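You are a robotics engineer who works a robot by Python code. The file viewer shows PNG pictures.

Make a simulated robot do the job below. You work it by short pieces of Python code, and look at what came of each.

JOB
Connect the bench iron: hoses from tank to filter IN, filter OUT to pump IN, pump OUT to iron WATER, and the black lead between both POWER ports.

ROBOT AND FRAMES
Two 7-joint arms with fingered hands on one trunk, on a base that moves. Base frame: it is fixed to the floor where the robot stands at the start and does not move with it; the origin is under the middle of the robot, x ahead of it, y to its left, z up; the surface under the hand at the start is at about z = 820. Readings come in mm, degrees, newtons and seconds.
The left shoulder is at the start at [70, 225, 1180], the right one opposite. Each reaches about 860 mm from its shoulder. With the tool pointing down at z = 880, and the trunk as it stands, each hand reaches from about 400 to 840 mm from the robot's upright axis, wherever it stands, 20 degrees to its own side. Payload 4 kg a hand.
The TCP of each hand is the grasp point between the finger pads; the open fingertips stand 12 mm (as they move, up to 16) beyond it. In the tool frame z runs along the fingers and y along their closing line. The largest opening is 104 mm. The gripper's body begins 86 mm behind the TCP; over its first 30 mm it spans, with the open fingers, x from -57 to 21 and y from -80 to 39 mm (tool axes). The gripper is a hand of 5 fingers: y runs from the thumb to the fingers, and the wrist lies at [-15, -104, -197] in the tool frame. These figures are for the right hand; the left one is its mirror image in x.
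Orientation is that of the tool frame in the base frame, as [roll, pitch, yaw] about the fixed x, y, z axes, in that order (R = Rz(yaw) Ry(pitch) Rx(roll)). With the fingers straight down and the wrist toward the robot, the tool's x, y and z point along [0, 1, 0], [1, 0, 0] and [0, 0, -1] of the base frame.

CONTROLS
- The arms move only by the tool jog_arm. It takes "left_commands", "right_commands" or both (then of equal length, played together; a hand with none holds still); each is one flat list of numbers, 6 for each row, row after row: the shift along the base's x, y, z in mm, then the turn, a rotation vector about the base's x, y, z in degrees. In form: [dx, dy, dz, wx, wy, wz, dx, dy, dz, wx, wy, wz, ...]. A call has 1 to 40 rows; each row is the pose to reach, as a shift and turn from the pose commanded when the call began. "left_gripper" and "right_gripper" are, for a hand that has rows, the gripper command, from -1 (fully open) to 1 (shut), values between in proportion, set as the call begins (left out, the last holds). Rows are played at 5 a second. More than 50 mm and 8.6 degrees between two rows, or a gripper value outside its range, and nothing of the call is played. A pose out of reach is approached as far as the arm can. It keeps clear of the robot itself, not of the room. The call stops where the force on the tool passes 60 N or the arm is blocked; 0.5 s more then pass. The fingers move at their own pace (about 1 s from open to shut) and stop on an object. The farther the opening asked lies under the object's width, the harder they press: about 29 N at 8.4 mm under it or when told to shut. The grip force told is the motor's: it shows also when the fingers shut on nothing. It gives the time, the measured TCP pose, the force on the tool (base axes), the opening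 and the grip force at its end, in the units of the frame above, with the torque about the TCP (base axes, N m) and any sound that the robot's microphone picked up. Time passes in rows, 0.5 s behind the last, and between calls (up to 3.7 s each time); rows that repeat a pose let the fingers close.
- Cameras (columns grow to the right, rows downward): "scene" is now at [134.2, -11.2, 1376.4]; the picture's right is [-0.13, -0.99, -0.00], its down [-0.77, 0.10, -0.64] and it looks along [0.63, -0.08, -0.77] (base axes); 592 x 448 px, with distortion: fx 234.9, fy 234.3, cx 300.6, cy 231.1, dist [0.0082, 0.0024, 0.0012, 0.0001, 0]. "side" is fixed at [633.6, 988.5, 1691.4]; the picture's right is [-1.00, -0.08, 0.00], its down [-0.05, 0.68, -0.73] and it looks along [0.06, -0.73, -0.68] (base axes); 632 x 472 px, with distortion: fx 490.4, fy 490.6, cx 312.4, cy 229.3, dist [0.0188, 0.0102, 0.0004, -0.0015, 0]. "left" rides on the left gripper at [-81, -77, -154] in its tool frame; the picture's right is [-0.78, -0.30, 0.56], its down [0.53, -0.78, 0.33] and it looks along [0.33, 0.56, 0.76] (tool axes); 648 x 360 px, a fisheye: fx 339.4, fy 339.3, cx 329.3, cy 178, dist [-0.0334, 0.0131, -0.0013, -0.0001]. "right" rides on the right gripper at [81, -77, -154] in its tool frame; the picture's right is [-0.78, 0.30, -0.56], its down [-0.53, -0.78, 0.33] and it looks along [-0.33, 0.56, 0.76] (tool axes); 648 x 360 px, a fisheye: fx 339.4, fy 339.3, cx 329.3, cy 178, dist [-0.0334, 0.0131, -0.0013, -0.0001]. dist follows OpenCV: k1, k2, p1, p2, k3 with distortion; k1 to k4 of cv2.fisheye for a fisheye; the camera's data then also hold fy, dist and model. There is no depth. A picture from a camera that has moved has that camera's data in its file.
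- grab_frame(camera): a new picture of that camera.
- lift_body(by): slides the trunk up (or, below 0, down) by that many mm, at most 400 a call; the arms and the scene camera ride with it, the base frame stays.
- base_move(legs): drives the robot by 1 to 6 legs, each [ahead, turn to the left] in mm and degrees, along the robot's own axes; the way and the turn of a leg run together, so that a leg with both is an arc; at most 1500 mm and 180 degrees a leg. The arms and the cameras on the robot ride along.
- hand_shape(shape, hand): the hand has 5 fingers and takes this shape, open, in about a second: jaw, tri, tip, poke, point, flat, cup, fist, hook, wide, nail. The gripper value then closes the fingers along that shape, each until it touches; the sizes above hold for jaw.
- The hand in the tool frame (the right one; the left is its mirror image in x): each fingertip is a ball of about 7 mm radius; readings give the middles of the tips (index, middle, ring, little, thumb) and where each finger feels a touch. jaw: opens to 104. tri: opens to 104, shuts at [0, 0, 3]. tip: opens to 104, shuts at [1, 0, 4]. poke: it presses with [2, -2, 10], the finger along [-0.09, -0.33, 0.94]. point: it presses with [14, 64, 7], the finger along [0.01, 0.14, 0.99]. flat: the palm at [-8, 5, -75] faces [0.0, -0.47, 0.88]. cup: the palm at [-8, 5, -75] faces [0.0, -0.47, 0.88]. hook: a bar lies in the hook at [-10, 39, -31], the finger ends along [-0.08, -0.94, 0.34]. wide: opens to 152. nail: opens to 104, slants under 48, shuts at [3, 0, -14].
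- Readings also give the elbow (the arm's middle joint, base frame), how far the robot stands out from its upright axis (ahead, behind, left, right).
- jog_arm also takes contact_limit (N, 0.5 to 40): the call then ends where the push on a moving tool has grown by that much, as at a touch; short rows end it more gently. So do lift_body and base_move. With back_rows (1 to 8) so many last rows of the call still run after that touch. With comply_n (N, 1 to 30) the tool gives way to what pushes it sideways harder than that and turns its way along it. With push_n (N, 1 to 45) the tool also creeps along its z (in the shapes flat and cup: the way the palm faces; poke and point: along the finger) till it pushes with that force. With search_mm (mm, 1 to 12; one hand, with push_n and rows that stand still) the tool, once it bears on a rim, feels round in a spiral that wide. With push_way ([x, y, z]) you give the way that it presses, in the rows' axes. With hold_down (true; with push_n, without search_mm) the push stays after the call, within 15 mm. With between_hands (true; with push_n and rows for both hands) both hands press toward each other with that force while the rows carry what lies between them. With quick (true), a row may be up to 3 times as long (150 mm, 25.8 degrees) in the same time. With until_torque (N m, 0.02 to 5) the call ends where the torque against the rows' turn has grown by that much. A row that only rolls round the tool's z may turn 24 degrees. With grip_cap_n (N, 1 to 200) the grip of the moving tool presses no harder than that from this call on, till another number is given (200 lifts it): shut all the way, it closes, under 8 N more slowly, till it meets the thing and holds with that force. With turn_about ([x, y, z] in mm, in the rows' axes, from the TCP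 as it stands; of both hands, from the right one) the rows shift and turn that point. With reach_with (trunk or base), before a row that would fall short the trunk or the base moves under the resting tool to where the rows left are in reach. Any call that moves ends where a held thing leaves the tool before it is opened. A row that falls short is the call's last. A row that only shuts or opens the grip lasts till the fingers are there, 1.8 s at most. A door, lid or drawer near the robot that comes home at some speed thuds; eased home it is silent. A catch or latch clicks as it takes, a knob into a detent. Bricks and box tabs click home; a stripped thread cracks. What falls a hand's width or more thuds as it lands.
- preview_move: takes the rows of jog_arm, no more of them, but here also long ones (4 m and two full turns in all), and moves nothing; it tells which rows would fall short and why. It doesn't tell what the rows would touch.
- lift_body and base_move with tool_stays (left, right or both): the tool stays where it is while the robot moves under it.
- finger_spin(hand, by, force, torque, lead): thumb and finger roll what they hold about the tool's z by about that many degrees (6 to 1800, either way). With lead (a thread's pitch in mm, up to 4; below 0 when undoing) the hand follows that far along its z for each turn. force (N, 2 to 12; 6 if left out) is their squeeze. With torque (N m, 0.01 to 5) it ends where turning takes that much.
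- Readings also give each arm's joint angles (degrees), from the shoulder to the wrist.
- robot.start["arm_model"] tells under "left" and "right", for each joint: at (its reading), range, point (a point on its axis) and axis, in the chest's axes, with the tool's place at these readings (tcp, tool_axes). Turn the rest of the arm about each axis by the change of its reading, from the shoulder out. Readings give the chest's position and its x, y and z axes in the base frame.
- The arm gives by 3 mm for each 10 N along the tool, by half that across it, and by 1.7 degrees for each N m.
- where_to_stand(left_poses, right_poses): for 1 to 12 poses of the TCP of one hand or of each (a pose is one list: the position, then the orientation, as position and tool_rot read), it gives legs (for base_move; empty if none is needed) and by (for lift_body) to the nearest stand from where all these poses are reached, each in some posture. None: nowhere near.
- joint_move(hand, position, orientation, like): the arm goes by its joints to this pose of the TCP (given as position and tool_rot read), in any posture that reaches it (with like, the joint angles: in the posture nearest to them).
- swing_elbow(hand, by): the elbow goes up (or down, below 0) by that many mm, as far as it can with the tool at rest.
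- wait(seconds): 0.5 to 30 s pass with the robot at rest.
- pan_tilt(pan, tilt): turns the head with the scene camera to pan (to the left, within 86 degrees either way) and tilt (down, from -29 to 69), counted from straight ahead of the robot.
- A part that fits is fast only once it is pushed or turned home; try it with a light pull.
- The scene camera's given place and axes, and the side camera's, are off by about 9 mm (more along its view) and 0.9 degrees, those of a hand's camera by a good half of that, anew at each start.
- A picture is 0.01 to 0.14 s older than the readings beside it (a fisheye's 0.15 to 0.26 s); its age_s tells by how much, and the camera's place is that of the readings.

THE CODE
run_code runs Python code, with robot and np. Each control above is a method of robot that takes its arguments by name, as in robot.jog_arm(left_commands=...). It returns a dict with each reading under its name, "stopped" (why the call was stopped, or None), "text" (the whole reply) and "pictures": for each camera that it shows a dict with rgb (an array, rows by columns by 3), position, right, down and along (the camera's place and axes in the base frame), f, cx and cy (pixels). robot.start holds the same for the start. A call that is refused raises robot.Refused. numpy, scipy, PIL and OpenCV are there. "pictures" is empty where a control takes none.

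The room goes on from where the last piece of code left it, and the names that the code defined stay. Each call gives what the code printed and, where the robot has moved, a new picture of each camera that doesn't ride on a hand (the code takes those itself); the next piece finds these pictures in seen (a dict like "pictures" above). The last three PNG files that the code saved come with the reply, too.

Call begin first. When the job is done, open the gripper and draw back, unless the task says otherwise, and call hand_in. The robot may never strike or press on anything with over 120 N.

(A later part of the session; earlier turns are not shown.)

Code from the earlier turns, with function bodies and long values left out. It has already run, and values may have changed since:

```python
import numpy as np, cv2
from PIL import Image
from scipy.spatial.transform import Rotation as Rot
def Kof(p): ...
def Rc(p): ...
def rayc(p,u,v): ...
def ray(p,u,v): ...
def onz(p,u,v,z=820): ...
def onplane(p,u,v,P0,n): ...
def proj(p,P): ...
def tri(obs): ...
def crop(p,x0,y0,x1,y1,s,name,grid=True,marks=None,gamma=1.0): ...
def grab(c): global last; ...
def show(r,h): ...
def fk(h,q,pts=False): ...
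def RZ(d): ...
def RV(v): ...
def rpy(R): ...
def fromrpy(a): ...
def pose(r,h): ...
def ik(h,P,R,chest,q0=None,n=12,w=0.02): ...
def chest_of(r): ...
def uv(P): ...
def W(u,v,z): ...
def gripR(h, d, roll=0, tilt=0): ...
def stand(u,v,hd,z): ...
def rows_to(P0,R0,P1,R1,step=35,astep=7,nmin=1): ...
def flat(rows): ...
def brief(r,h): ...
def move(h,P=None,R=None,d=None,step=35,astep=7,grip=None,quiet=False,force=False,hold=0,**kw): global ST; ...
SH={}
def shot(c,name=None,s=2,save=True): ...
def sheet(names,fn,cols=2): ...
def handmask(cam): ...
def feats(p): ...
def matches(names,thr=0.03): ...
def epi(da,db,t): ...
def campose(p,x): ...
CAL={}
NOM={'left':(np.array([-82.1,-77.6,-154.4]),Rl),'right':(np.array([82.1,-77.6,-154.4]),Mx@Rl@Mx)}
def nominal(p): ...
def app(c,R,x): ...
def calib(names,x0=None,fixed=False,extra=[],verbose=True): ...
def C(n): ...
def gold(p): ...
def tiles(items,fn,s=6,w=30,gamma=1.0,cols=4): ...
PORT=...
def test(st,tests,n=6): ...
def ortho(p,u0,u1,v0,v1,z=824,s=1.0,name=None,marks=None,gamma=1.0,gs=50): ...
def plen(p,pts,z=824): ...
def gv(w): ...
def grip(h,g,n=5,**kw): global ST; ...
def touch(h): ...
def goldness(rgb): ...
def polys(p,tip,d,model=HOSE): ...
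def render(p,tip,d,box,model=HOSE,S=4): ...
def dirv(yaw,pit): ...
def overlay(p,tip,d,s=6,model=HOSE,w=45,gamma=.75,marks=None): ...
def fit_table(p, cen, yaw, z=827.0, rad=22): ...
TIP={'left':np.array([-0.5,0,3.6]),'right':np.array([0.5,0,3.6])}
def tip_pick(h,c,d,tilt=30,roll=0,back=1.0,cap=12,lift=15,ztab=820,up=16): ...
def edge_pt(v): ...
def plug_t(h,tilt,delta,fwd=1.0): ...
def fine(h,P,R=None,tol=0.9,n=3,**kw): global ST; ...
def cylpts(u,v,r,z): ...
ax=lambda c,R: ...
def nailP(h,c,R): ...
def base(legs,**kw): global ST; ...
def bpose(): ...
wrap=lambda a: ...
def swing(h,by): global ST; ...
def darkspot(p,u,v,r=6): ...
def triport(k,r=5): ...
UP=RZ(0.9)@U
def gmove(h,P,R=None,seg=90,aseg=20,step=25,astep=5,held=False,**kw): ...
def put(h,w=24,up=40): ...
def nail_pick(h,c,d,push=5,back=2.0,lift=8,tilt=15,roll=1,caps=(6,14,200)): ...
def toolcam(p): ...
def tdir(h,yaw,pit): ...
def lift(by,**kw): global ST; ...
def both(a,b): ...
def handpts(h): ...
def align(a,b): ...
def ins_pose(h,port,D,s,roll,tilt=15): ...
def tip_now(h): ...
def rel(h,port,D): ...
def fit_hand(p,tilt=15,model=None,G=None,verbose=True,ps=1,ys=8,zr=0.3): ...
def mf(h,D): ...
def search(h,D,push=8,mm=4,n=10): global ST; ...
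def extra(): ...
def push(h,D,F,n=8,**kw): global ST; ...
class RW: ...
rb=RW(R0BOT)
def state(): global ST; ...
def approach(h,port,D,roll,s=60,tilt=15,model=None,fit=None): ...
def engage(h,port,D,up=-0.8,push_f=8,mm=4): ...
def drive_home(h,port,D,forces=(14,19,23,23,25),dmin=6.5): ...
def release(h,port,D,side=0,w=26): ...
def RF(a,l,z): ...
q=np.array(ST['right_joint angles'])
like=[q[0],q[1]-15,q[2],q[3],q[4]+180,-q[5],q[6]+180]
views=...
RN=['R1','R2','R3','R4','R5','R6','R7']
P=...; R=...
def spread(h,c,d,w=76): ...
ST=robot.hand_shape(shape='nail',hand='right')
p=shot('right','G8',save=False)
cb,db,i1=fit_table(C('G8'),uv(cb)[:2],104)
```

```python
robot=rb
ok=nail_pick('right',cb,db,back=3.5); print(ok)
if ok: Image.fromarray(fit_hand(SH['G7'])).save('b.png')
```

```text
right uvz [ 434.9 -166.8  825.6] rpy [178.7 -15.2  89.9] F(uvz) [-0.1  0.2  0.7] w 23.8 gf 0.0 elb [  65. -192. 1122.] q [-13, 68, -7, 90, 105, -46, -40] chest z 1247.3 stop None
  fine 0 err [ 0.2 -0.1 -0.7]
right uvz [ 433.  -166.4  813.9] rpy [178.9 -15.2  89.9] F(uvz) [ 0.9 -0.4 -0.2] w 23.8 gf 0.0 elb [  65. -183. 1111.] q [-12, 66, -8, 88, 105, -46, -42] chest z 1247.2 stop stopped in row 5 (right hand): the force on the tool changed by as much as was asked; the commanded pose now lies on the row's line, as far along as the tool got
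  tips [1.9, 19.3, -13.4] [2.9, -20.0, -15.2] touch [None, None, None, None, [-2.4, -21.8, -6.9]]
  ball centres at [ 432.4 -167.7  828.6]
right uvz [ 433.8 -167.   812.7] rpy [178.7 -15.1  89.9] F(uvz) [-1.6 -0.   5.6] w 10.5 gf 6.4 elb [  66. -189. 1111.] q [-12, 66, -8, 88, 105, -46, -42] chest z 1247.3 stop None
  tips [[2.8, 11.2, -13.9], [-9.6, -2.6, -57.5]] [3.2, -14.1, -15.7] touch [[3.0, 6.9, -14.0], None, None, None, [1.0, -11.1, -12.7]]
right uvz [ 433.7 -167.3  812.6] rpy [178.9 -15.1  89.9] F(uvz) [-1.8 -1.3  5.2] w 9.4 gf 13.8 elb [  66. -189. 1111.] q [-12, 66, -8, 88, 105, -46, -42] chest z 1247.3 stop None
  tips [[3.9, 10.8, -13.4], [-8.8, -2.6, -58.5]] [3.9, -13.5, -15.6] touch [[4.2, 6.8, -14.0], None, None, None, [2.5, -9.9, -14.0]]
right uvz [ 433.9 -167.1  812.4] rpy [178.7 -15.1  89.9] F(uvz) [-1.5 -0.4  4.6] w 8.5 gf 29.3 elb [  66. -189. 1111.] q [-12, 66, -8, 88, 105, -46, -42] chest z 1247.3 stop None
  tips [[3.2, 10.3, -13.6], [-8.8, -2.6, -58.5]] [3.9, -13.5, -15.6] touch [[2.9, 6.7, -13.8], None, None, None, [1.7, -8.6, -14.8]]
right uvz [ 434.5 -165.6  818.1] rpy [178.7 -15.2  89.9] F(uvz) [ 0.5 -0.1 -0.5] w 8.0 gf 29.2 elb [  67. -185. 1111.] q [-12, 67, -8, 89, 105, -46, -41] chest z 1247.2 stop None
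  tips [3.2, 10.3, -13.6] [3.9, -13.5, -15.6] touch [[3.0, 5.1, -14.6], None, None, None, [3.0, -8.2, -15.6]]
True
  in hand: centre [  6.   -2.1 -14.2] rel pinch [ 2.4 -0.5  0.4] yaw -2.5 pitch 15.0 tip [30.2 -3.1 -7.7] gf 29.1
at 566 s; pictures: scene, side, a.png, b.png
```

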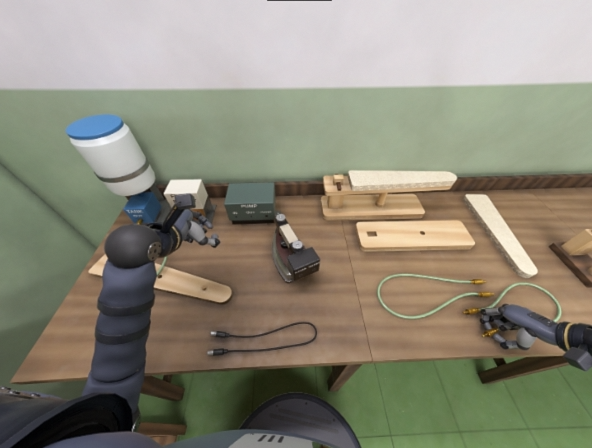

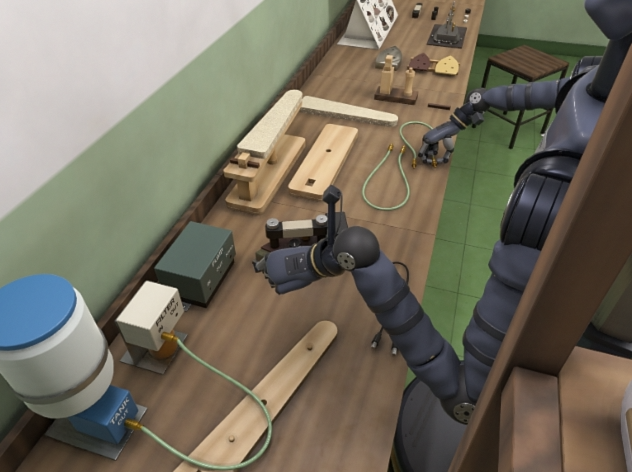

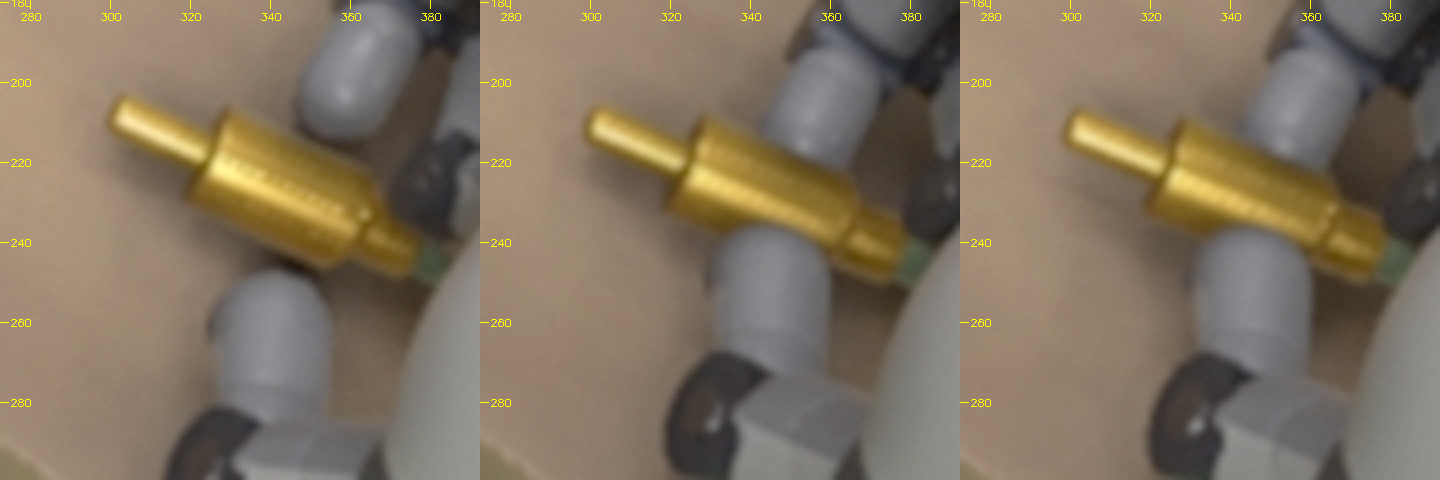

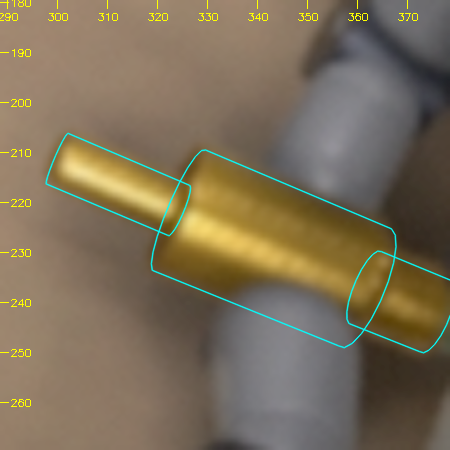

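```python
robot=rb
gmove('right',W(450,-170,900),step=10,held=True)
gmove('right',W(480,-130,1130),gripR('right',dirv(90,0),0,15),step=18,held=True)
lift(180)
gmove('right',W(490,-60,1390),step=15,held=True)
Image.fromarray(fit_hand(shot('right'))).save('a.png')
```

```text
right uvz [ 449.3 -169.3  901.5] rpy [178.9 -15.2  89.9] F(uvz) [-0.6  0.3 -1. ] w 8.0 gf 28.8 elb [  68. -209. 1162.] q [-16, 76, 1, 96, 108, -48, -33] chest z 1247.3 stop None
right uvz [ 481.5 -130.7 1130.5] rpy [-179.9  -15.    74.8] F(uvz) [-0.   0.9 -0.6] w 7.8 gf 28.9 elb [  79. -218. 1236.] q [-22, 86, 37, 112, 100, -66, 13] chest z 1249.2 stop None
chest z 1426.8 stop None w 26.1 7.9
right uvz [ 490.6  -60.1 1390.3] rpy [-179.9  -15.    74.8] F(uvz) [-0.3  0.  -0.5] w 8.1 gf 29.3 elb [ 101. -218. 1483.] q [-20, 99, 44, 116, 107, -67, 28] chest z 1426.3 stop None
  in hand: centre [  6.6  -2.3 -14.1] rel pinch [ 3.1 -0.6  0.4] yaw -0.2 pitch 15.0 tip [30.8 -2.4 -7.6] gf 29.0
at 579 s; pictures: scene, side, a.png
```

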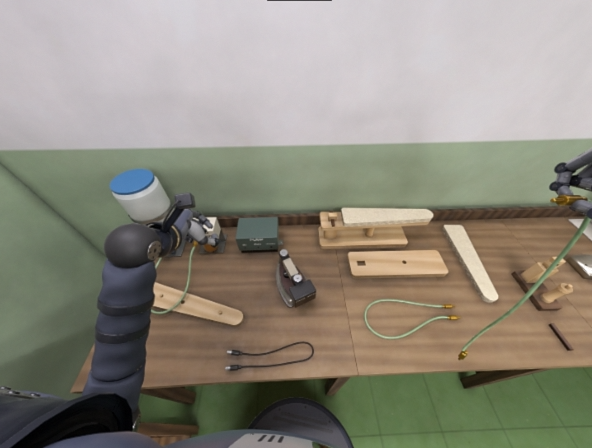

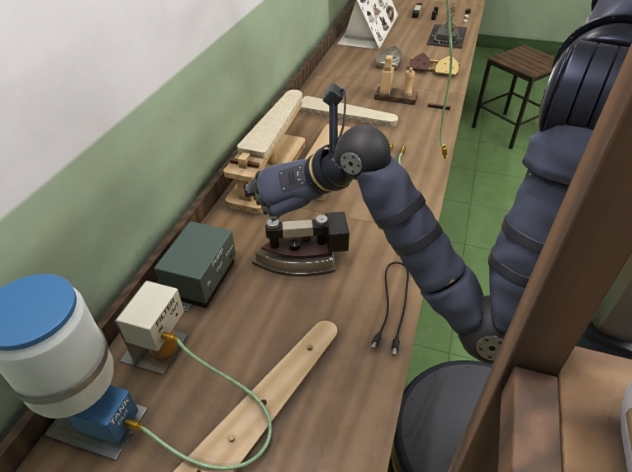

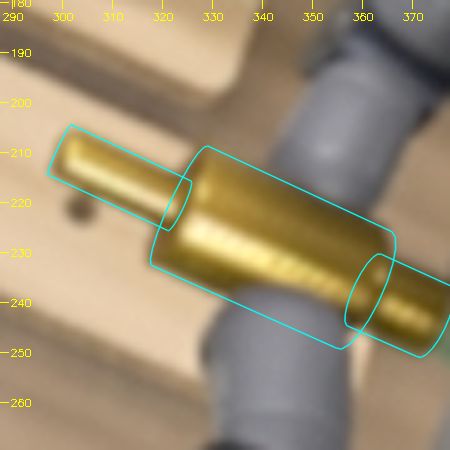

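```python
robot=rb
both((462,355),(445,151))
gmove('right',W(530,190,1390),gripR('right',dirv(70,0),10,15),step=14,held=True,seg=130)
base([[0,30]])
ST=robot.pan_tilt(pan=-10,tilt=55)
brief(ST,'left'); brief(ST,'right')
Image.fromarray(fit_hand(shot('right'))).save('a.png')
```

```text
[ 393.  -133.9  889.9] [0.6 0.6]
right uvz [ 531.9  189.3 1390.6] rpy [-169.3  -14.9   52.9] F(uvz) [-0.2  0.   0.5] w 7.4 gf 28.5 elb [ 279. -110. 1635.] q [-40, 144, 66, 121, 101, -64, 95] chest z 1428.2 stop None
base uv [119.1 340.9] heading 16.6 stop None
left uvz [ 487.2  751.7 1171.7] rpy [-180.    35.   134.3] F(uvz) [ 0.9  0.2 -0.5] w 26.1 gf 0.1 elb [ 103.  675. 1116.] q [-2, 17, 13, 136, 17, -87, 57] chest z 1428.5 stop None
right uvz [ 554.7  409.3 1390.8] rpy [-169.2  -15.    81.8] F(uvz) [ 0.4 -0.1 -0.5] w 7.4 gf 29.0 elb [ 480.   26. 1636.] q [-40, 144, 66, 121, 101, -64, 95] chest z 1428.5 stop None
  in hand: centre [  6.1  -1.8 -14.2] rel pinch [2.9 0.1 0.1] yaw 0.1 pitch 15.0 tip [30.3 -1.7 -7.7] gf 28.8
at 592 s; pictures: scene, side, a.png
```

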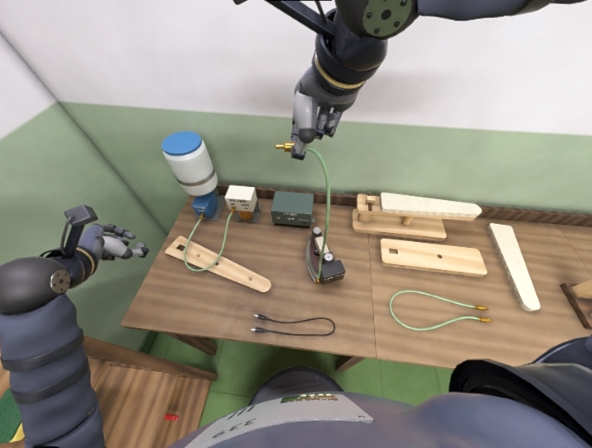

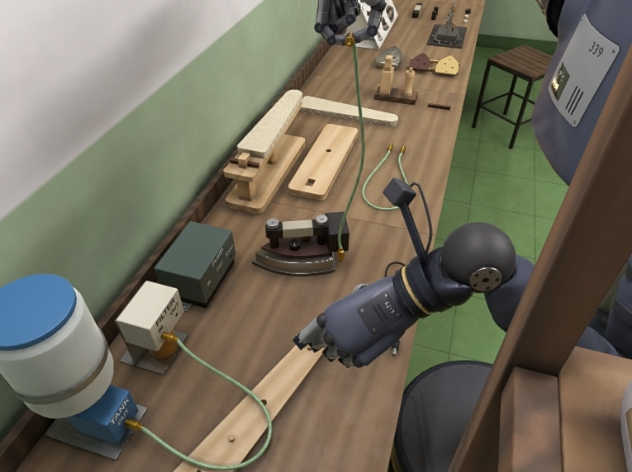

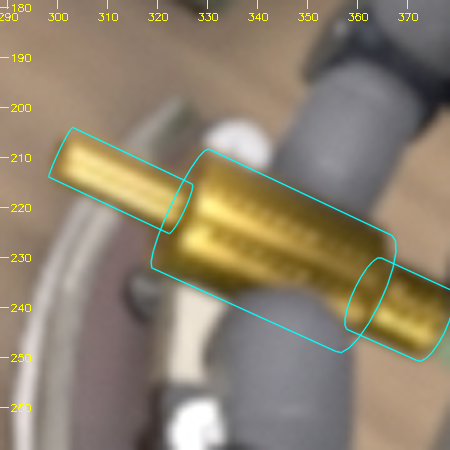

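```python
robot=rb
both((318,279),(342,257))
swing('right',-250)
swing('right',-120)
gmove('right',W(570,520,1390),gripR('right',dirv(80,0),10,15),step=14,held=True,seg=130)
gmove('right',W(700,640,1390),gripR('right',dirv(70,0),20,15),step=14,held=True,seg=90)
```

```text
[565.8 344.7 868.4] [8.4 8.4]
right uvz [ 555.2  409.6 1390.1] rpy [-169.3  -14.9   81.9] F(uvz) [ 0.2 -0.5 -0.6] w 7.2 gf 29.5 elb [ 538.   28. 1543.] q [-65, 141, 95, 121, 90, -85, 97] chest z 1430.3 stop None
right uvz [ 553.6  408.8 1390.2] rpy [-169.3  -14.9   81.9] F(uvz) [ 0.2  0.5 -1. ] w 7.2 gf 29.3 elb [ 538.   28. 1543.] q [-65, 141, 95, 121, 90, -85, 97] chest z 1430.2 stop None
PREVIEW: right hand would fall short: row 3, 4, 5, 6, 7, 8, 9 (row 3: joint 2 at its end (1 is at the shoulder); short by 11.0 mm and 1.0 degrees; another posture of the arm reaches the last pose; with reach_with the robot looks for a place from which the rows are in reach)
Traceback (most recent call last):
  File "code84", line 6, in <module>
    gmove('right',W(570,520,1390),gripR('right',dirv(80,0),10,15),step=14,held=True,seg=130)
    ~~~~~^^^^^^^^^^^^^^^^^^^^^^^^^^^^^^^^^^^^^^^^^^^^^^^^^^^^^^^^^^^^^^^^^^^^^^^^^^^^^^^^^^^
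  File "code50", line 9, in gmove
    move(h,P0+(P-P0)*t,RV(rv*t)@R0,step=step,astep=astep,quiet=i<n-1,**kw)
    ~~~~^^^^^^^^^^^^^^^^^^^^^^^^^^^^^^^^^^^^^^^^^^^^^^^^^^^^^^^^^^^^^^^^^^
  File "code8", line 15, in move
    print('PREVIEW:',pv['text'].split('\n')[0]); raise RuntimeError('preview short')
                                                 ^^^^^^^^^^^^^^^^^^^^^^^^^^^^^^^^^^^
RuntimeError: preview short
at 595 s; pictures: scene, side
```

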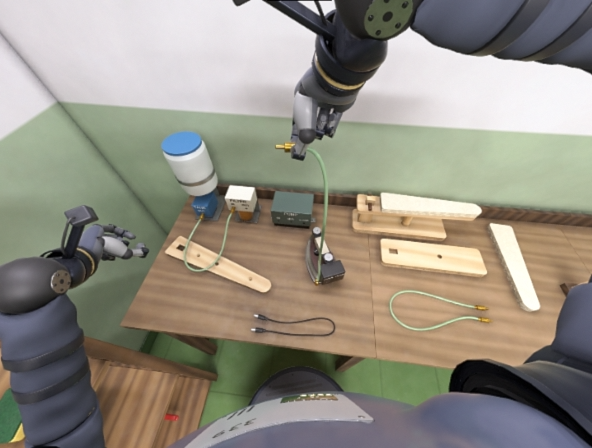

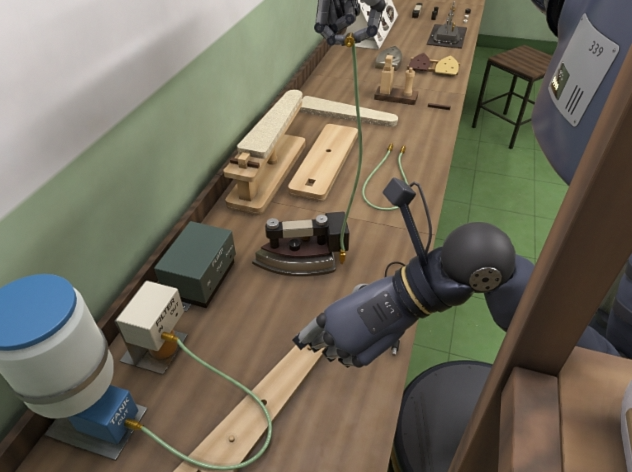

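```python
robot=rb
swing('right',90)
gmove('right',W(520,385,1390),step=10,held=True)
base([[0,-28]])
gmove('right',W(490,-60,1385),gripR('right',dirv(90,0),10,15),step=14,held=True,seg=130)
swing('right',-100)
```

```text
right uvz [ 552.5  410.7 1390.9] rpy [-169.3  -14.9   81.9] F(uvz) [ 0.6  0.5 -0.3] w 7.2 gf 29.6 elb [ 486.   21. 1628.] q [-43, 143, 70, 121, 100, -66, 96] chest z 1428.3 stop None
right uvz [ 521.4  383.8 1389.3] rpy [-169.4  -14.9   82. ] F(uvz) [ 0.1  0.  -0.9] w 7.3 gf 29.2 elb [ 467.   -3. 1628.] q [-39, 139, 70, 129, 101, -67, 99] chest z 1429.2 stop None
base uv [118.7 340. ] heading -11.7 stop None
right uvz [ 489.7  -60.7 1384. ] rpy [-169.6  -14.6   73. ] F(uvz) [ 0.9 -0.9 -0.9] w 7.3 gf 29.1 elb [ 140. -216. 1490.] q [-41, 102, 64, 111, 109, -77, 28] chest z 1427.4 stop None
right uvz [ 489.6  -60.7 1384. ] rpy [-169.7  -14.6   72.9] F(uvz) [-0.8  0.2 -0.8] w 7.3 gf 28.9 elb [ 146. -222. 1470.] q [-58, 101, 84, 111, 106, -81, 29] chest z 1427.5 stop None
at 610 s; pictures: scene, side
```

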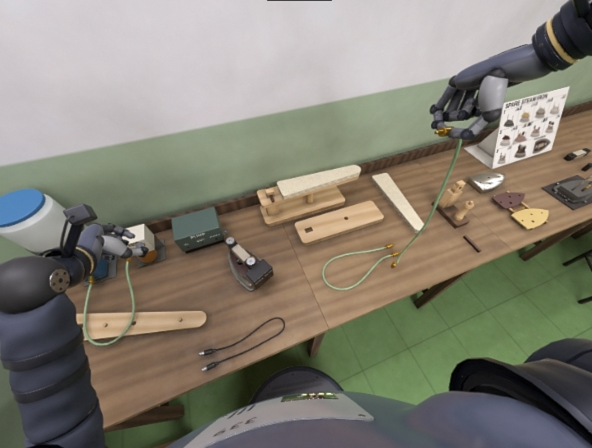

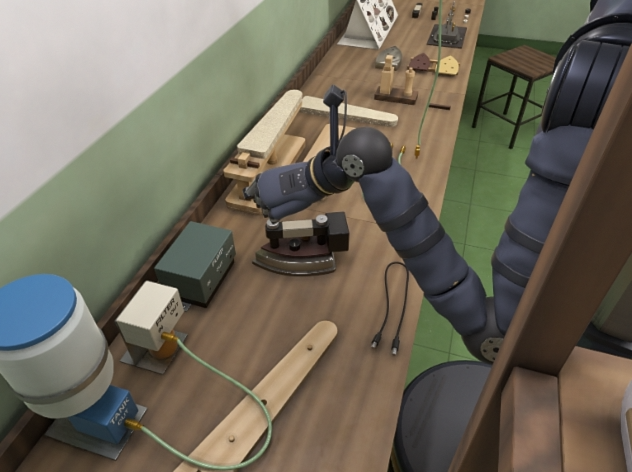

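```python
robot=rb
base([[0,17]],tool_stays='right'); brief(ST,'right')
gmove('right',W(490,-40,1360),step=10,held=True)
swing('right',-100)
```

```text
base uv [118.3 341.1] heading 5.2 stop None
right uvz [ 490.1  -60.3 1383.9] rpy [-169.6  -14.9   73.2] F(uvz) [ 0.1  0.5 -0.9] w 7.3 gf 29.0 elb [ 191. -203. 1390.] q [-52, 76, 91, 118, 102, -98, 29] chest z 1430.0 stop None
right uvz [ 488.5  -38.7 1360. ] rpy [-169.6  -14.9   73.1] F(uvz) [ 0.2 -0.1 -1. ] w 7.3 gf 28.5 elb [ 183. -207. 1380.] q [-49, 74, 84, 124, 100, -94, 32] chest z 1431.5 stop None
right uvz [ 488.3  -39.2 1360.1] rpy [-169.6  -14.9   73.1] F(uvz) [-0.6 -0.2 -0.5] w 7.4 gf 29.0 elb [ 259. -176. 1304.] q [4, 65, 47, 124, 91, -115, 34] chest z 1431.3 stop None
at 621 s; pictures: scene, side
```

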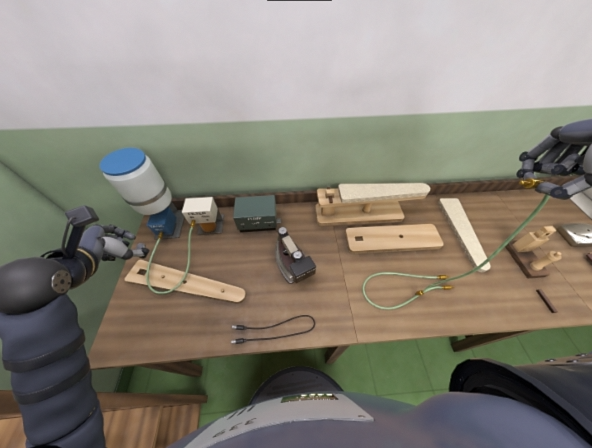

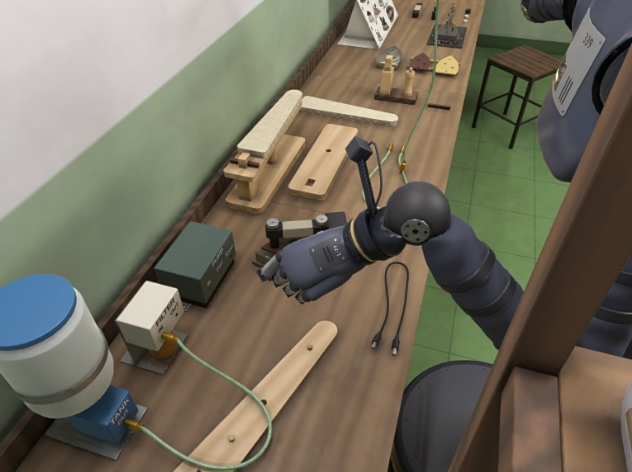

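```python
robot=rb
gmove('right',W(490,-30,1390),gripR('right',dirv(90,0),-30,15),step=12,held=True)
swing('right',-80)
gmove('right',W(540,200,1390),gripR('right',dirv(80,0),-30,15),step=14,held=True,seg=80)
base([[0,12]])
brief(ST,'right')
```

```text
off by 4.0
right uvz [ 489.8  -30.5 1390.4] rpy [149.1 -13.   83. ] F(uvz) [ 0.4 -1.5 -1.3] w 7.4 gf 29.2 elb [ 216. -117. 1205.] q [-6, 43, 72, 142, 85, -94, 18] chest z 1430.3 stop None
right uvz [ 490.5  -32.1 1389.9] rpy [148.9 -13.1  83. ] F(uvz) [ 0.2  0.3 -1.2] w 7.4 gf 28.6 elb [ 242. -108. 1194.] q [1, 41, 70, 142, 83, -100, 17] chest z 1428.7 stop None
PREVIEW: right hand would fall short: row 2, 3, 4, 5, 6 (row 2: joint 4 at its end (1 is at the shoulder); short by 12.0 mm and 1.0 degrees; the last pose is in reach with the trunk moved by -100.0 mm; with reach_with the robot looks for a place from which the rows are in reach)
Traceback (most recent call last):
  File "code87", line 5, in <module>
    gmove('right',W(540,200,1390),gripR('right',dirv(80,0),-30,15),step=14,held=True,seg=80)
    ~~~~~^^^^^^^^^^^^^^^^^^^^^^^^^^^^^^^^^^^^^^^^^^^^^^^^^^^^^^^^^^^^^^^^^^^^^^^^^^^^^^^^^^^
  File "code50", line 9, in gmove
    move(h,P0+(P-P0)*t,RV(rv*t)@R0,step=step,astep=astep,quiet=i<n-1,**kw)
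    ~~~~^^^^^^^^^^^^^^^^^^^^^^^^^^^^^^^^^^^^^^^^^^^^^^^^^^^^^^^^^^^^^^^^^^
  File "code8", line 15, in move
    print('PREVIEW:',pv['text'].split('\n')[0]); raise RuntimeError('preview short')
                                                 ^^^^^^^^^^^^^^^^^^^^^^^^^^^^^^^^^^^
RuntimeError: preview short
at 626 s; pictures: scene, side
```

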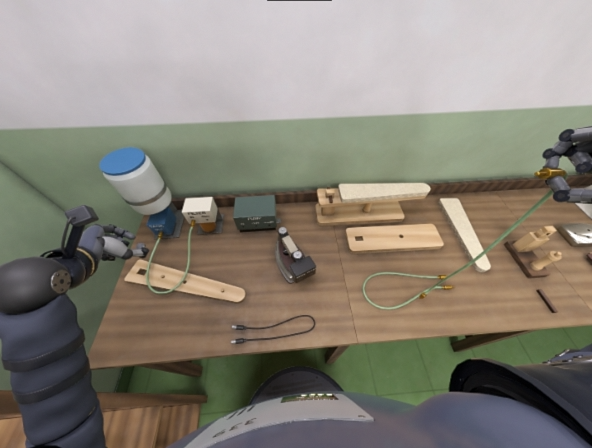

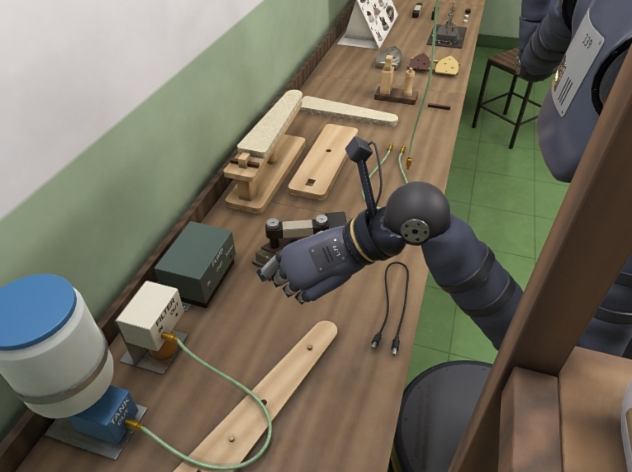

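```python
robot=rb
gmove('right',W(600,-20,1470),step=14,held=True,seg=80)
gmove('right',W(660,130,1530),gripR('right',dirv(80,0),-35,15),step=14,held=True,seg=80)
```

```text
right uvz [ 601.3  -19.3 1469.7] rpy [149.  -12.9  82.9] F(uvz) [-0.7 -0.3 -0.6] w 7.8 gf 29.1 elb [ 266. -185. 1330.] q [7, 69, 44, 125, 78, -78, 30] chest z 1429.8 stop None
right uvz [ 659.2  131.9 1533.1] rpy [144.  -12.4  74.2] F(uvz) [-0.4 -0.2 -0.7] w 7.7 gf 29.4 elb [ 267. -149. 1610.] q [-6, 122, 36, 128, 62, -55, 90] chest z 1429.8 stop None
at 636 s; pictures: scene, side
```

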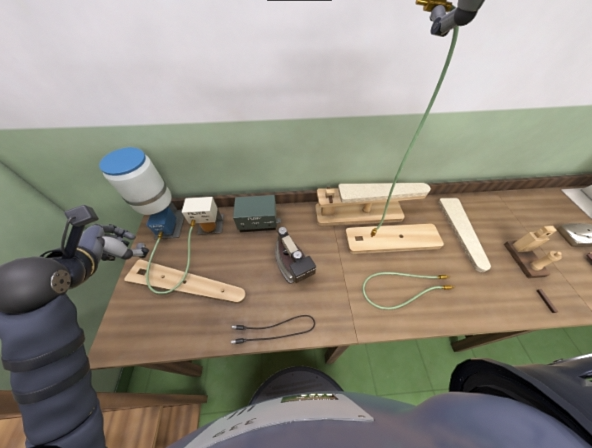

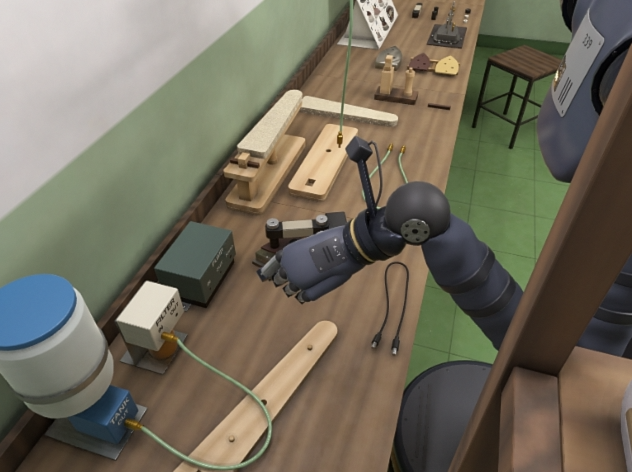

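```python
robot=rb
gmove('right',W(600,-20,1470),gripR('right',dirv(90,0),-30,15),step=14,held=True,seg=80)
def gmove(h,P,R=None,seg=70,aseg=20,step=25,astep=5,held=False,**kw):
    P0,R0=pose(ST,h); R=R0 if R is None else R; P=np.array(P,float)
    rv=Rot.from_matrix(R@R0.T).as_rotvec(degrees=True)
    n=int(max(1,np.ceil(np.linalg.norm(P-P0)/seg),np.ceil(np.linalg.norm(rv)/aseg)))
    for i in range(n):
        t=(i+1)/n
        q=ST[h+'_joint angles']; e=uv(ST[h+'_elbow'])
        if 55<q[1]<88 and q[0]<55 and e[2]>1020 and q[5]>-108: swing(h,-70)
        move(h,P0+(P-P0)*t,RV(rv*t)@R0,step=step,astep=astep,quiet=i<n-1,**kw)
        if ST['stopped']: raise RuntimeError(ST['stopped'])
        if held and ST[h+'_gripper_width']<3: raise RuntimeError('lost')
        e=uv(ST[h+'_elbow']); q=ST[h+'_joint angles']
        if q[1]>88: brief(ST,h); raise RuntimeError('shoulder flipping')
        if h=='left' and e[1]>725 and e[0]<390:
            print('  elbow near shelf',e); swing(h,-35 if e[2]<ST['chest position'][2]-60 else 35)
        elif e[2]<895 and e[0]>300: print('  elbow low',e); swing(h,25)
swing('right',-140)
gmove('right',W(660,130,1520),gripR('right',dirv(80,0),-40,15),step=14,held=True,seg=45)
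```

```text
right uvz [ 600.2  -22.1 1469.5] rpy [149.1 -12.5  82.9] F(uvz) [ 0.6 -0.3 -0.5] w 7.7 gf 28.8 elb [ 269. -184. 1327.] q [9, 69, 43, 125, 77, -80, 30] chest z 1430.1 stop None
right uvz [ 602.   -21.  1469.5] rpy [149.1 -12.6  82.8] F(uvz) [-0.1 -0.4 -0.9] w 7.7 gf 28.6 elb [ 396.  -98. 1272.] q [42, 44, 33, 125, 61, -109, 18] chest z 1430.1 stop None
right uvz [ 660.4  130.2 1523. ] rpy [138.9 -11.2  75.2] F(uvz) [ 0.7  0.2 -0.9] w 7.7 gf 29.2 elb [ 457.  -83. 1346.] q [65, 44, -15, 132, 34, -102, 50] chest z 1430.7 stop None
at 652 s; pictures: scene, side
```

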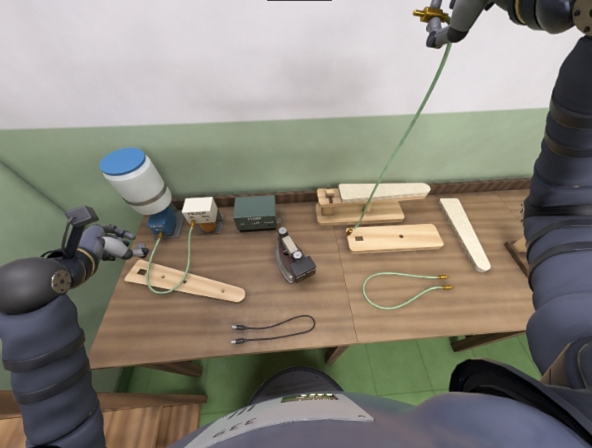

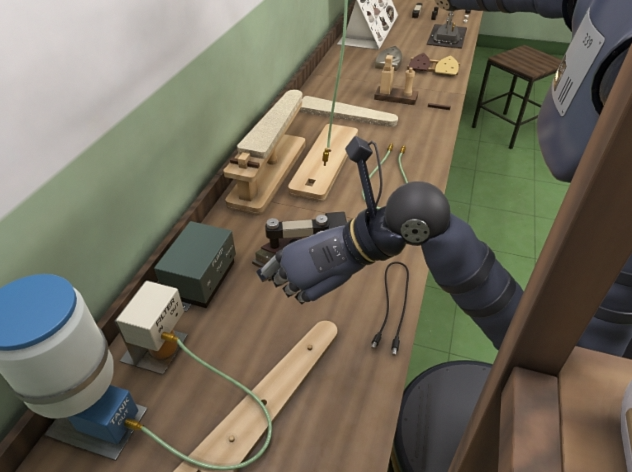

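```python
robot=rb
both((350,231),(326,157))
base([[0,13]]); brief(ST,'right')
gmove('right',W(720,420,1523),gripR('right',dirv(80,0),-30,15),step=12,held=True,seg=60)
gmove('right',W(730,600,1520),gripR('right',dirv(70,0),-10,15),step=12,held=True,seg=60)
```

```text
[668.6 143.4 990.9] [3.9 3.9]
base uv [120.5 337.4] heading 18.2 stop None
right uvz [ 694.2  256.5 1524.6] rpy [138.9 -11.2  88.2] F(uvz) [ 0.3  0.4 -0.2] w 7.7 gf 29.1 elb [ 543.    9. 1346.] q [65, 44, -15, 132, 35, -102, 50] chest z 1430.7 stop None
right uvz [ 717.   420.4 1521. ] rpy [149.3 -13.2  73. ] F(uvz) [0.2 0.1 0.7] w 7.7 gf 28.5 elb [ 587.  150. 1439.] q [89, 21, -51, 107, 22, -115, 72] chest z 1434.4 stop None
right uvz [ 731.4  599.7 1521.5] rpy [169.9 -14.9  57.9] F(uvz) [-0.1 -0.  -1. ] w 7.4 gf 29.5 elb [ 515.  314. 1552.] q [112, -10, -72, 47, 47, -102, 87] chest z 1429.2 stop None
at 669 s; pictures: scene, side
```

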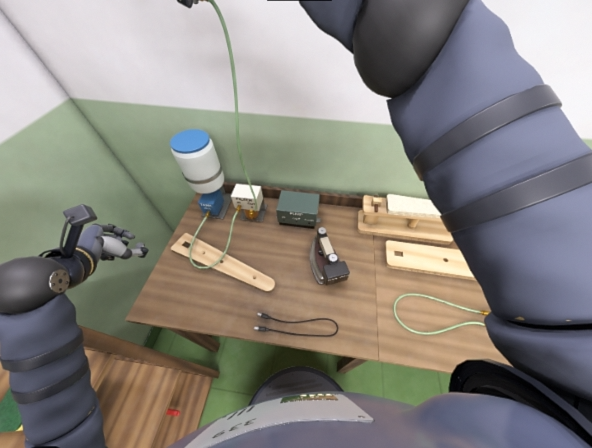

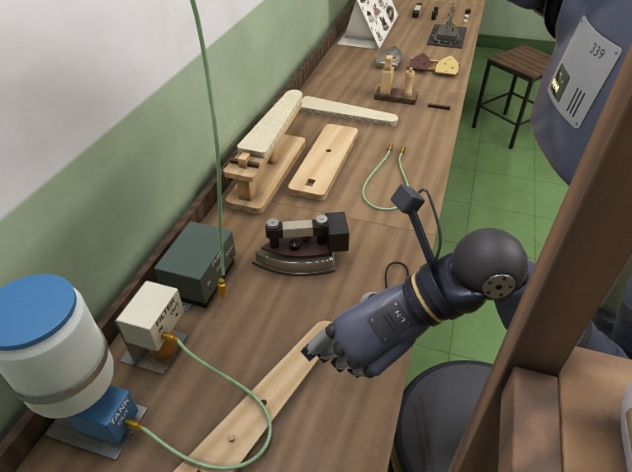

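```python
robot=rb
both((256,209),(222,287))
gmove('right',W(670,610,1420),gripR('right',dirv(65,0),0,15),step=12,held=True,seg=60)
gmove('right',W(660,600,1350),gripR('right',dirv(55,0),5,15),step=10,held=True,seg=60)
```

```text
[733.5 600.  988.6] [14. 14.]
right uvz [ 671.   611.3 1422.1] rpy [-179.9  -15.1   50.3] F(uvz) [ 0.   0.2 -1.1] w 7.4 gf 29.1 elb [ 527.  290. 1550.] q [111, -5, -87, 64, 68, -101, 112] chest z 1429.8 stop None
right uvz [ 662.1  601.7 1350.7] rpy [-174.8  -15.6   39.1] F(uvz) [-0.4 -0.  -0.8] w 7.3 gf 29.0 elb [ 546.  289. 1516.] q [105, -4, -90, 70, 70, -102, 128] chest z 1429.9 stop None
at 679 s; pictures: scene, side
```

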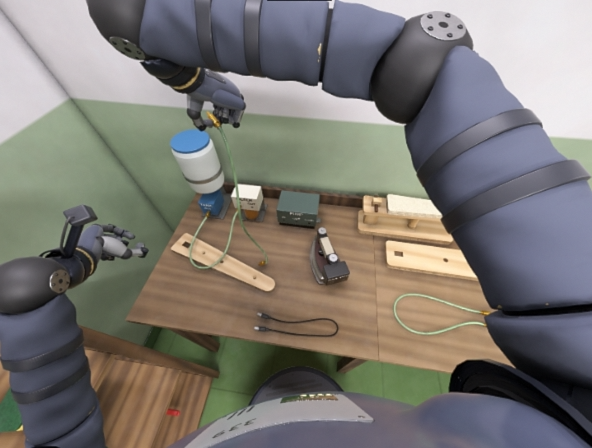

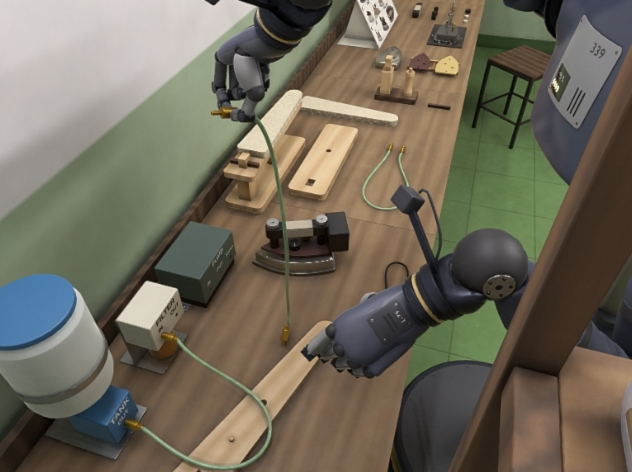

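```python
robot=rb
both((263,263),(286,336))
gmove('right',W(680,600,1395),step=10,held=True)
gmove('right',W(755,610,1395),gripR('right',dirv(55,0),10,15),step=8,held=True)
ST=robot.wait(seconds=3)
gmove('right',W(750,610,1350),step=6,held=True)
gmove('right',W(660,600,1270),gripR('right',dirv(45,0),10,15),step=8,held=True)
```

```text
[618.5 566.9 829.1] [6.5 6.5]
right uvz [ 677.9  599.2 1395.4] rpy [-174.8  -15.5   39.1] F(uvz) [-0.  -0.6 -0.9] w 7.3 gf 29.0 elb [ 536.  291. 1540.] q [109, -5, -89, 63, 72, -103, 121] chest z 1430.9 stop None
right uvz [ 753.3  611.5 1395.8] rpy [-169.7  -14.6   37.8] F(uvz) [-0.1 -0.  -1.3] w 7.3 gf 28.9 elb [ 511.  335. 1522.] q [107, -14, -87, 31, 71, -94, 101] chest z 1431.2 stop None
right uvz [ 750.4  608.8 1350.7] rpy [-169.8  -14.7   37.8] F(uvz) [-0.1  0.2 -0.4] w 7.3 gf 29.3 elb [ 530.  314. 1504.] q [104, -9, -90, 42, 71, -92, 108] chest z 1428.4 stop None
right uvz [ 659.1  600.  1268. ] rpy [-169.7  -15.1   27.5] F(uvz) [-0.   0.1 -0.4] w 7.3 gf 28.9 elb [ 550.  295. 1471.] q [97, -4, -93, 69, 69, -100, 140] chest z 1431.5 stop None
at 697 s; pictures: scene, side
```

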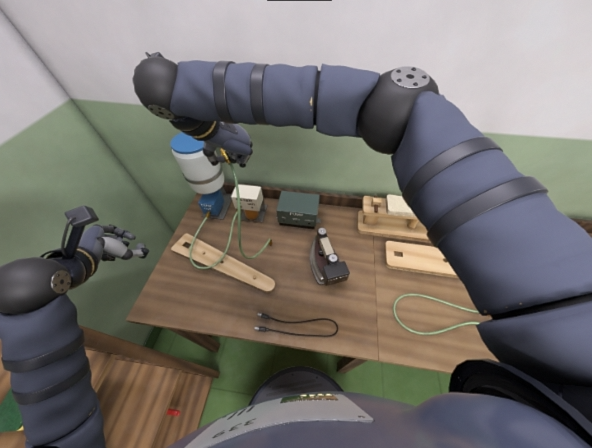

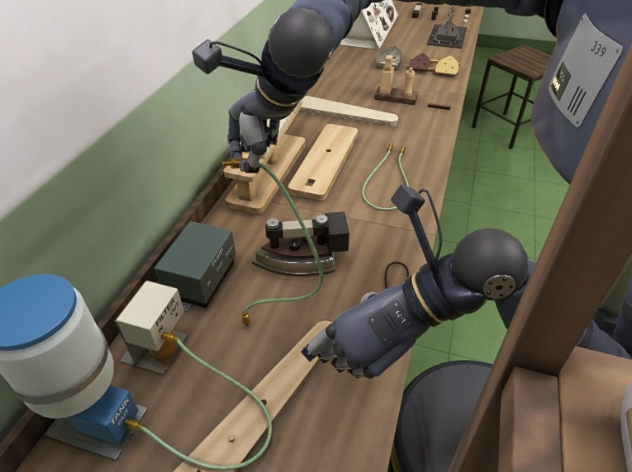

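```python
robot=rb
FO=PORT['fout']
fit_hand(shot('right'))
for st in [(163,352,23,1230),(163,352,23,1170)]:
    tests=[]
    for roll in (40,55):
        P,R=ins_pose('right',FO,UP,-20,roll); tests.append(('fout%d'%roll,'right',P,R))
    for roll in (15,30):
        P,R=ins_pose('right',PORT['pin'],UP,-20,roll); tests.append(('pin%d'%roll,'right',P,R))
    test(st,tests,n=5)
```

```text
in hand: centre [  6.6  -1.3 -14.2] rel pinch [ 3.2 -0.2  0.8] yaw 8.0 pitch 15.0 tip [30.6  2.  -7.7] gf 29.1
(163, 352, 23, 1230)
fout40 right [([60, -13, -31, 42, 9, -87, 145], 0, 10, [544.0, 360.0, 1084.0]), ([56, -23, -3, 42, 162, 86, -46], 0, 0, [507.0, 395.0, 1079.0])]
fout55 right [([80, 8, -98, 56, -105, 55, -8], 0, 31, [624.0, 275.0, 1171.0]), ([47, -23, 3, 56, -12, -81, 129], 0, 0, [484.0, 383.0, 1039.0])]
pin15 right [([49, -13, -20, 48, -20, -100, 131], 0, 10, [517.0, 344.0, 1033.0]), ([47, -20, -3, 48, -38, -96, 124], 0, 3, [492.0, 371.0, 1034.0])]
pin30 right [([42, -8, -18, 63, -9, -96, 131], 0, 15, [510.0, 309.0, 1001.0]), ([41, -23, 8, 63, -36, -90, 116], 0, 0, [464.0, 371.0, 1011.0])]
(163, 352, 23, 1170)
fout40 right [([60, -22, -7, 46, -14, -94, 135], 0, 1, [519.0, 395.0, 1036.0]), ([60, -23, -4, 47, 164, 94, -46], 0, 0, [515.0, 399.0, 1036.0])]
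fout55 right [([86, 10, -97, 61, -102, 60, -7], 0, 33, [631.0, 267.0, 1145.0]), ([51, -23, 1, 61, -11, -89, 130], 0, 0, [495.0, 388.0, 996.0])]
pin15 right [([50, -15, -14, 55, -26, -107, 125], 0, 8, [516.0, 356.0, 983.0]), ([49, -22, -1, 55, -41, -103, 118], 0, 1, [494.0, 381.0, 986.0])]
pin30 right [([44, -21, 3, 68, -32, -100, 116], 0, 2, [480.0, 368.0, 961.0]), ([44, -23, 6, 68, 145, 99, -66], 0, 0, [473.0, 377.0, 964.0])]
at 697 s; pictures: scene, side
```

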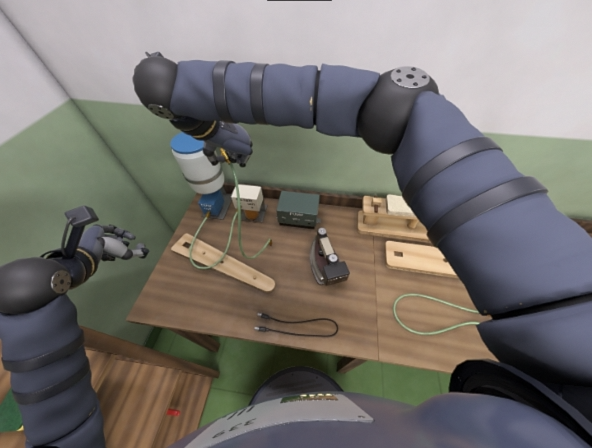

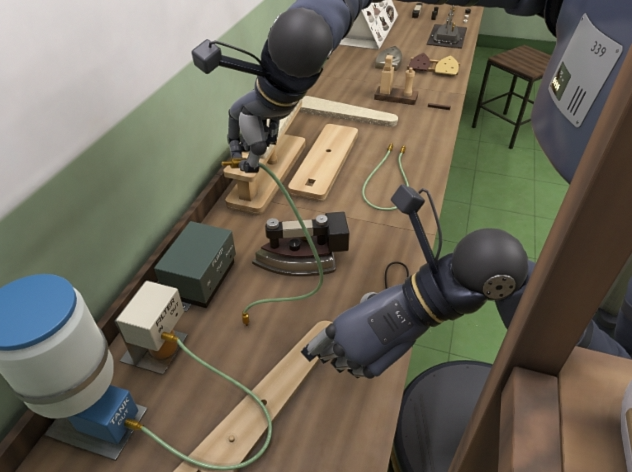

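```python
robot=rb
base([[45,0],[0,5]],tool_stays='right'); brief(ST,'right'); brief(ST,'left')
lift(-180); brief(ST,'right')
swing('right',-120)
gmove('right',W(700,630,1000),gripR('right',dirv(20,0),30,15),step=12,held=True,seg=50,aseg=10)
```

```text
base uv [161.8 353.3] heading 23.2 stop None
right uvz [ 660.1  599.5 1268.4] rpy [-169.7  -14.5   27.6] F(uvz) [ 0.1 -1.   0.4] w 7.3 gf 29.3 elb [ 615.  300. 1476.] q [98, 5, -92, 85, 73, -106, 152] chest z 1428.5 stop None
left uvz [ 478.6  807.8 1171.2] rpy [-179.8   35.   141.3] F(uvz) [-0.2 -0.3 -0.8] w 26.1 gf 0.2 elb [ 108.  684. 1114.] q [-1, 17, 13, 136, 17, -88, 57] chest z 1428.5 stop None
chest z 1249.8 stop None w 26.1 7.3
right uvz [ 658.8  599.3 1090.9] rpy [-169.7  -14.5   27.7] F(uvz) [-0.5  0.1 -0.7] w 7.3 gf 28.9 elb [ 618.  299. 1296.] q [98, 5, -93, 85, 73, -105, 152] chest z 1249.8 stop None
right uvz [ 658.1  599.1 1089.9] rpy [-169.7  -14.5   27.6] F(uvz) [-0.2  0.1  0. ] w 7.1 gf 28.5 elb [ 619.  300. 1247.] q [89, 4, -82, 85, 62, -114, 148] chest z 1248.1 stop None
right uvz [700.9 629.3 999.3] rpy [-148.9  -13.1   -2.3] F(uvz) [-0.4 -0.2 -0.6] w 7.2 gf 29.4 elb [ 615.  293. 1195.] q [79, 6, -81, 73, 63, -97, 166] chest z 1250.7 stop None
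at 709 s; pictures: scene, side
```

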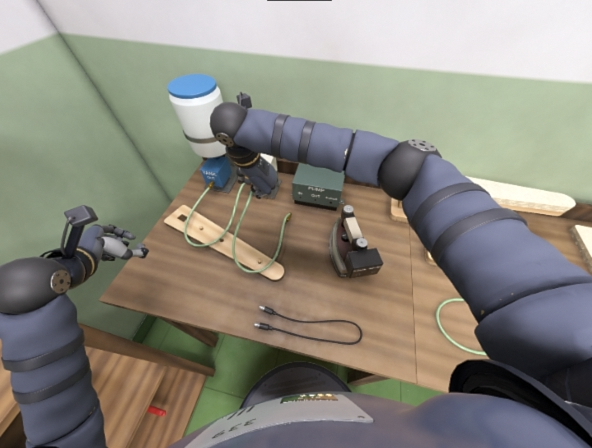

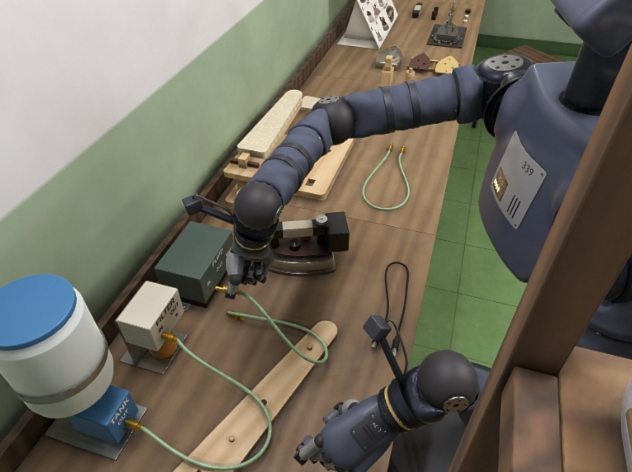

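```python
robot=rb
swing('right',-90)
fit_hand(shot('right'))
P,R=ins_pose('right',FO,UP,70,48); gmove('right',P+[0,0,25],R,step=12,held=True,seg=50,aseg=10)
swing('right',-40)
approach('right',FO,UP,48)
```

```text
right uvz [699.8 629.3 998.6] rpy [-148.9  -13.    -2.1] F(uvz) [-0.6 -0.7 -0.5] w 7.0 gf 29.0 elb [ 574.  319. 1108.] q [62, -2, -53, 73, 34, -112, 152] chest z 1248.0 stop None
  in hand: centre [  7.2  -1.5 -14.2] rel pinch [ 3.8 -0.3  0.8] yaw 6.6 pitch 15.1 tip [31.3  1.3 -7.6] gf 29.2
right uvz [720.1 655.  940. ] rpy [-130.   -14.8  -20.8] F(uvz) [ 0.3 -0.7 -0.2] w 7.0 gf 28.8 elb [ 546.  297. 1049.] q [51, -1, -49, 75, 26, -93, 166] chest z 1248.1 stop None
right uvz [719.8 655.3 940.2] rpy [-130.1  -14.6  -20.5] F(uvz) [-0.3 -0.4  0.1] w 7.0 gf 29.1 elb [ 511.  319. 1025.] q [44, -8, -36, 75, 12, -97, 156] chest z 1247.5 stop None
right uvz [731.7 654.2 914.3] rpy [-129.9  -15.2  -21.3] F(uvz) [-0.2  0.1  0.1] w 7.0 gf 29.5 elb [ 524.  306. 1032.] q [46, -4, -42, 71, 17, -91, 160] chest z 1249.7 stop None
  in hand: centre [  7.1  -1.7 -14.1] rel pinch [ 3.7 -0.5  0.8] yaw 6.3 pitch 15.2 tip [31.2  1.  -7.5] gf 29.0
  tip rel port: depth -60.0 left 0.7 up 0.5 | dir left 0.1 up 0.6 deg
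right uvz [781.2 652.5 913.2] rpy [-130.2  -14.7  -21.2] F(uvz) [-0.6  0.3 -0.4] w 7.0 gf 28.9 elb [ 563.  309. 1068.] q [55, -1, -48, 58, 28, -83, 159] chest z 1249.8 stop None
  fine 2 err [ 0.3 -2.1 -0.6]
  in hand: centre [  7.9  -1.6 -14.2] rel pinch [ 4.1 -0.1  1.2] yaw 9.2 pitch 14.7 tip [31.8  2.3 -7.8] gf 28.8
  tip rel port: depth -9.1 left -3.3 up -1.4 | dir left -2.3 up -2.0 deg
at 721 s; pictures: scene, side, b.png, a.png
```

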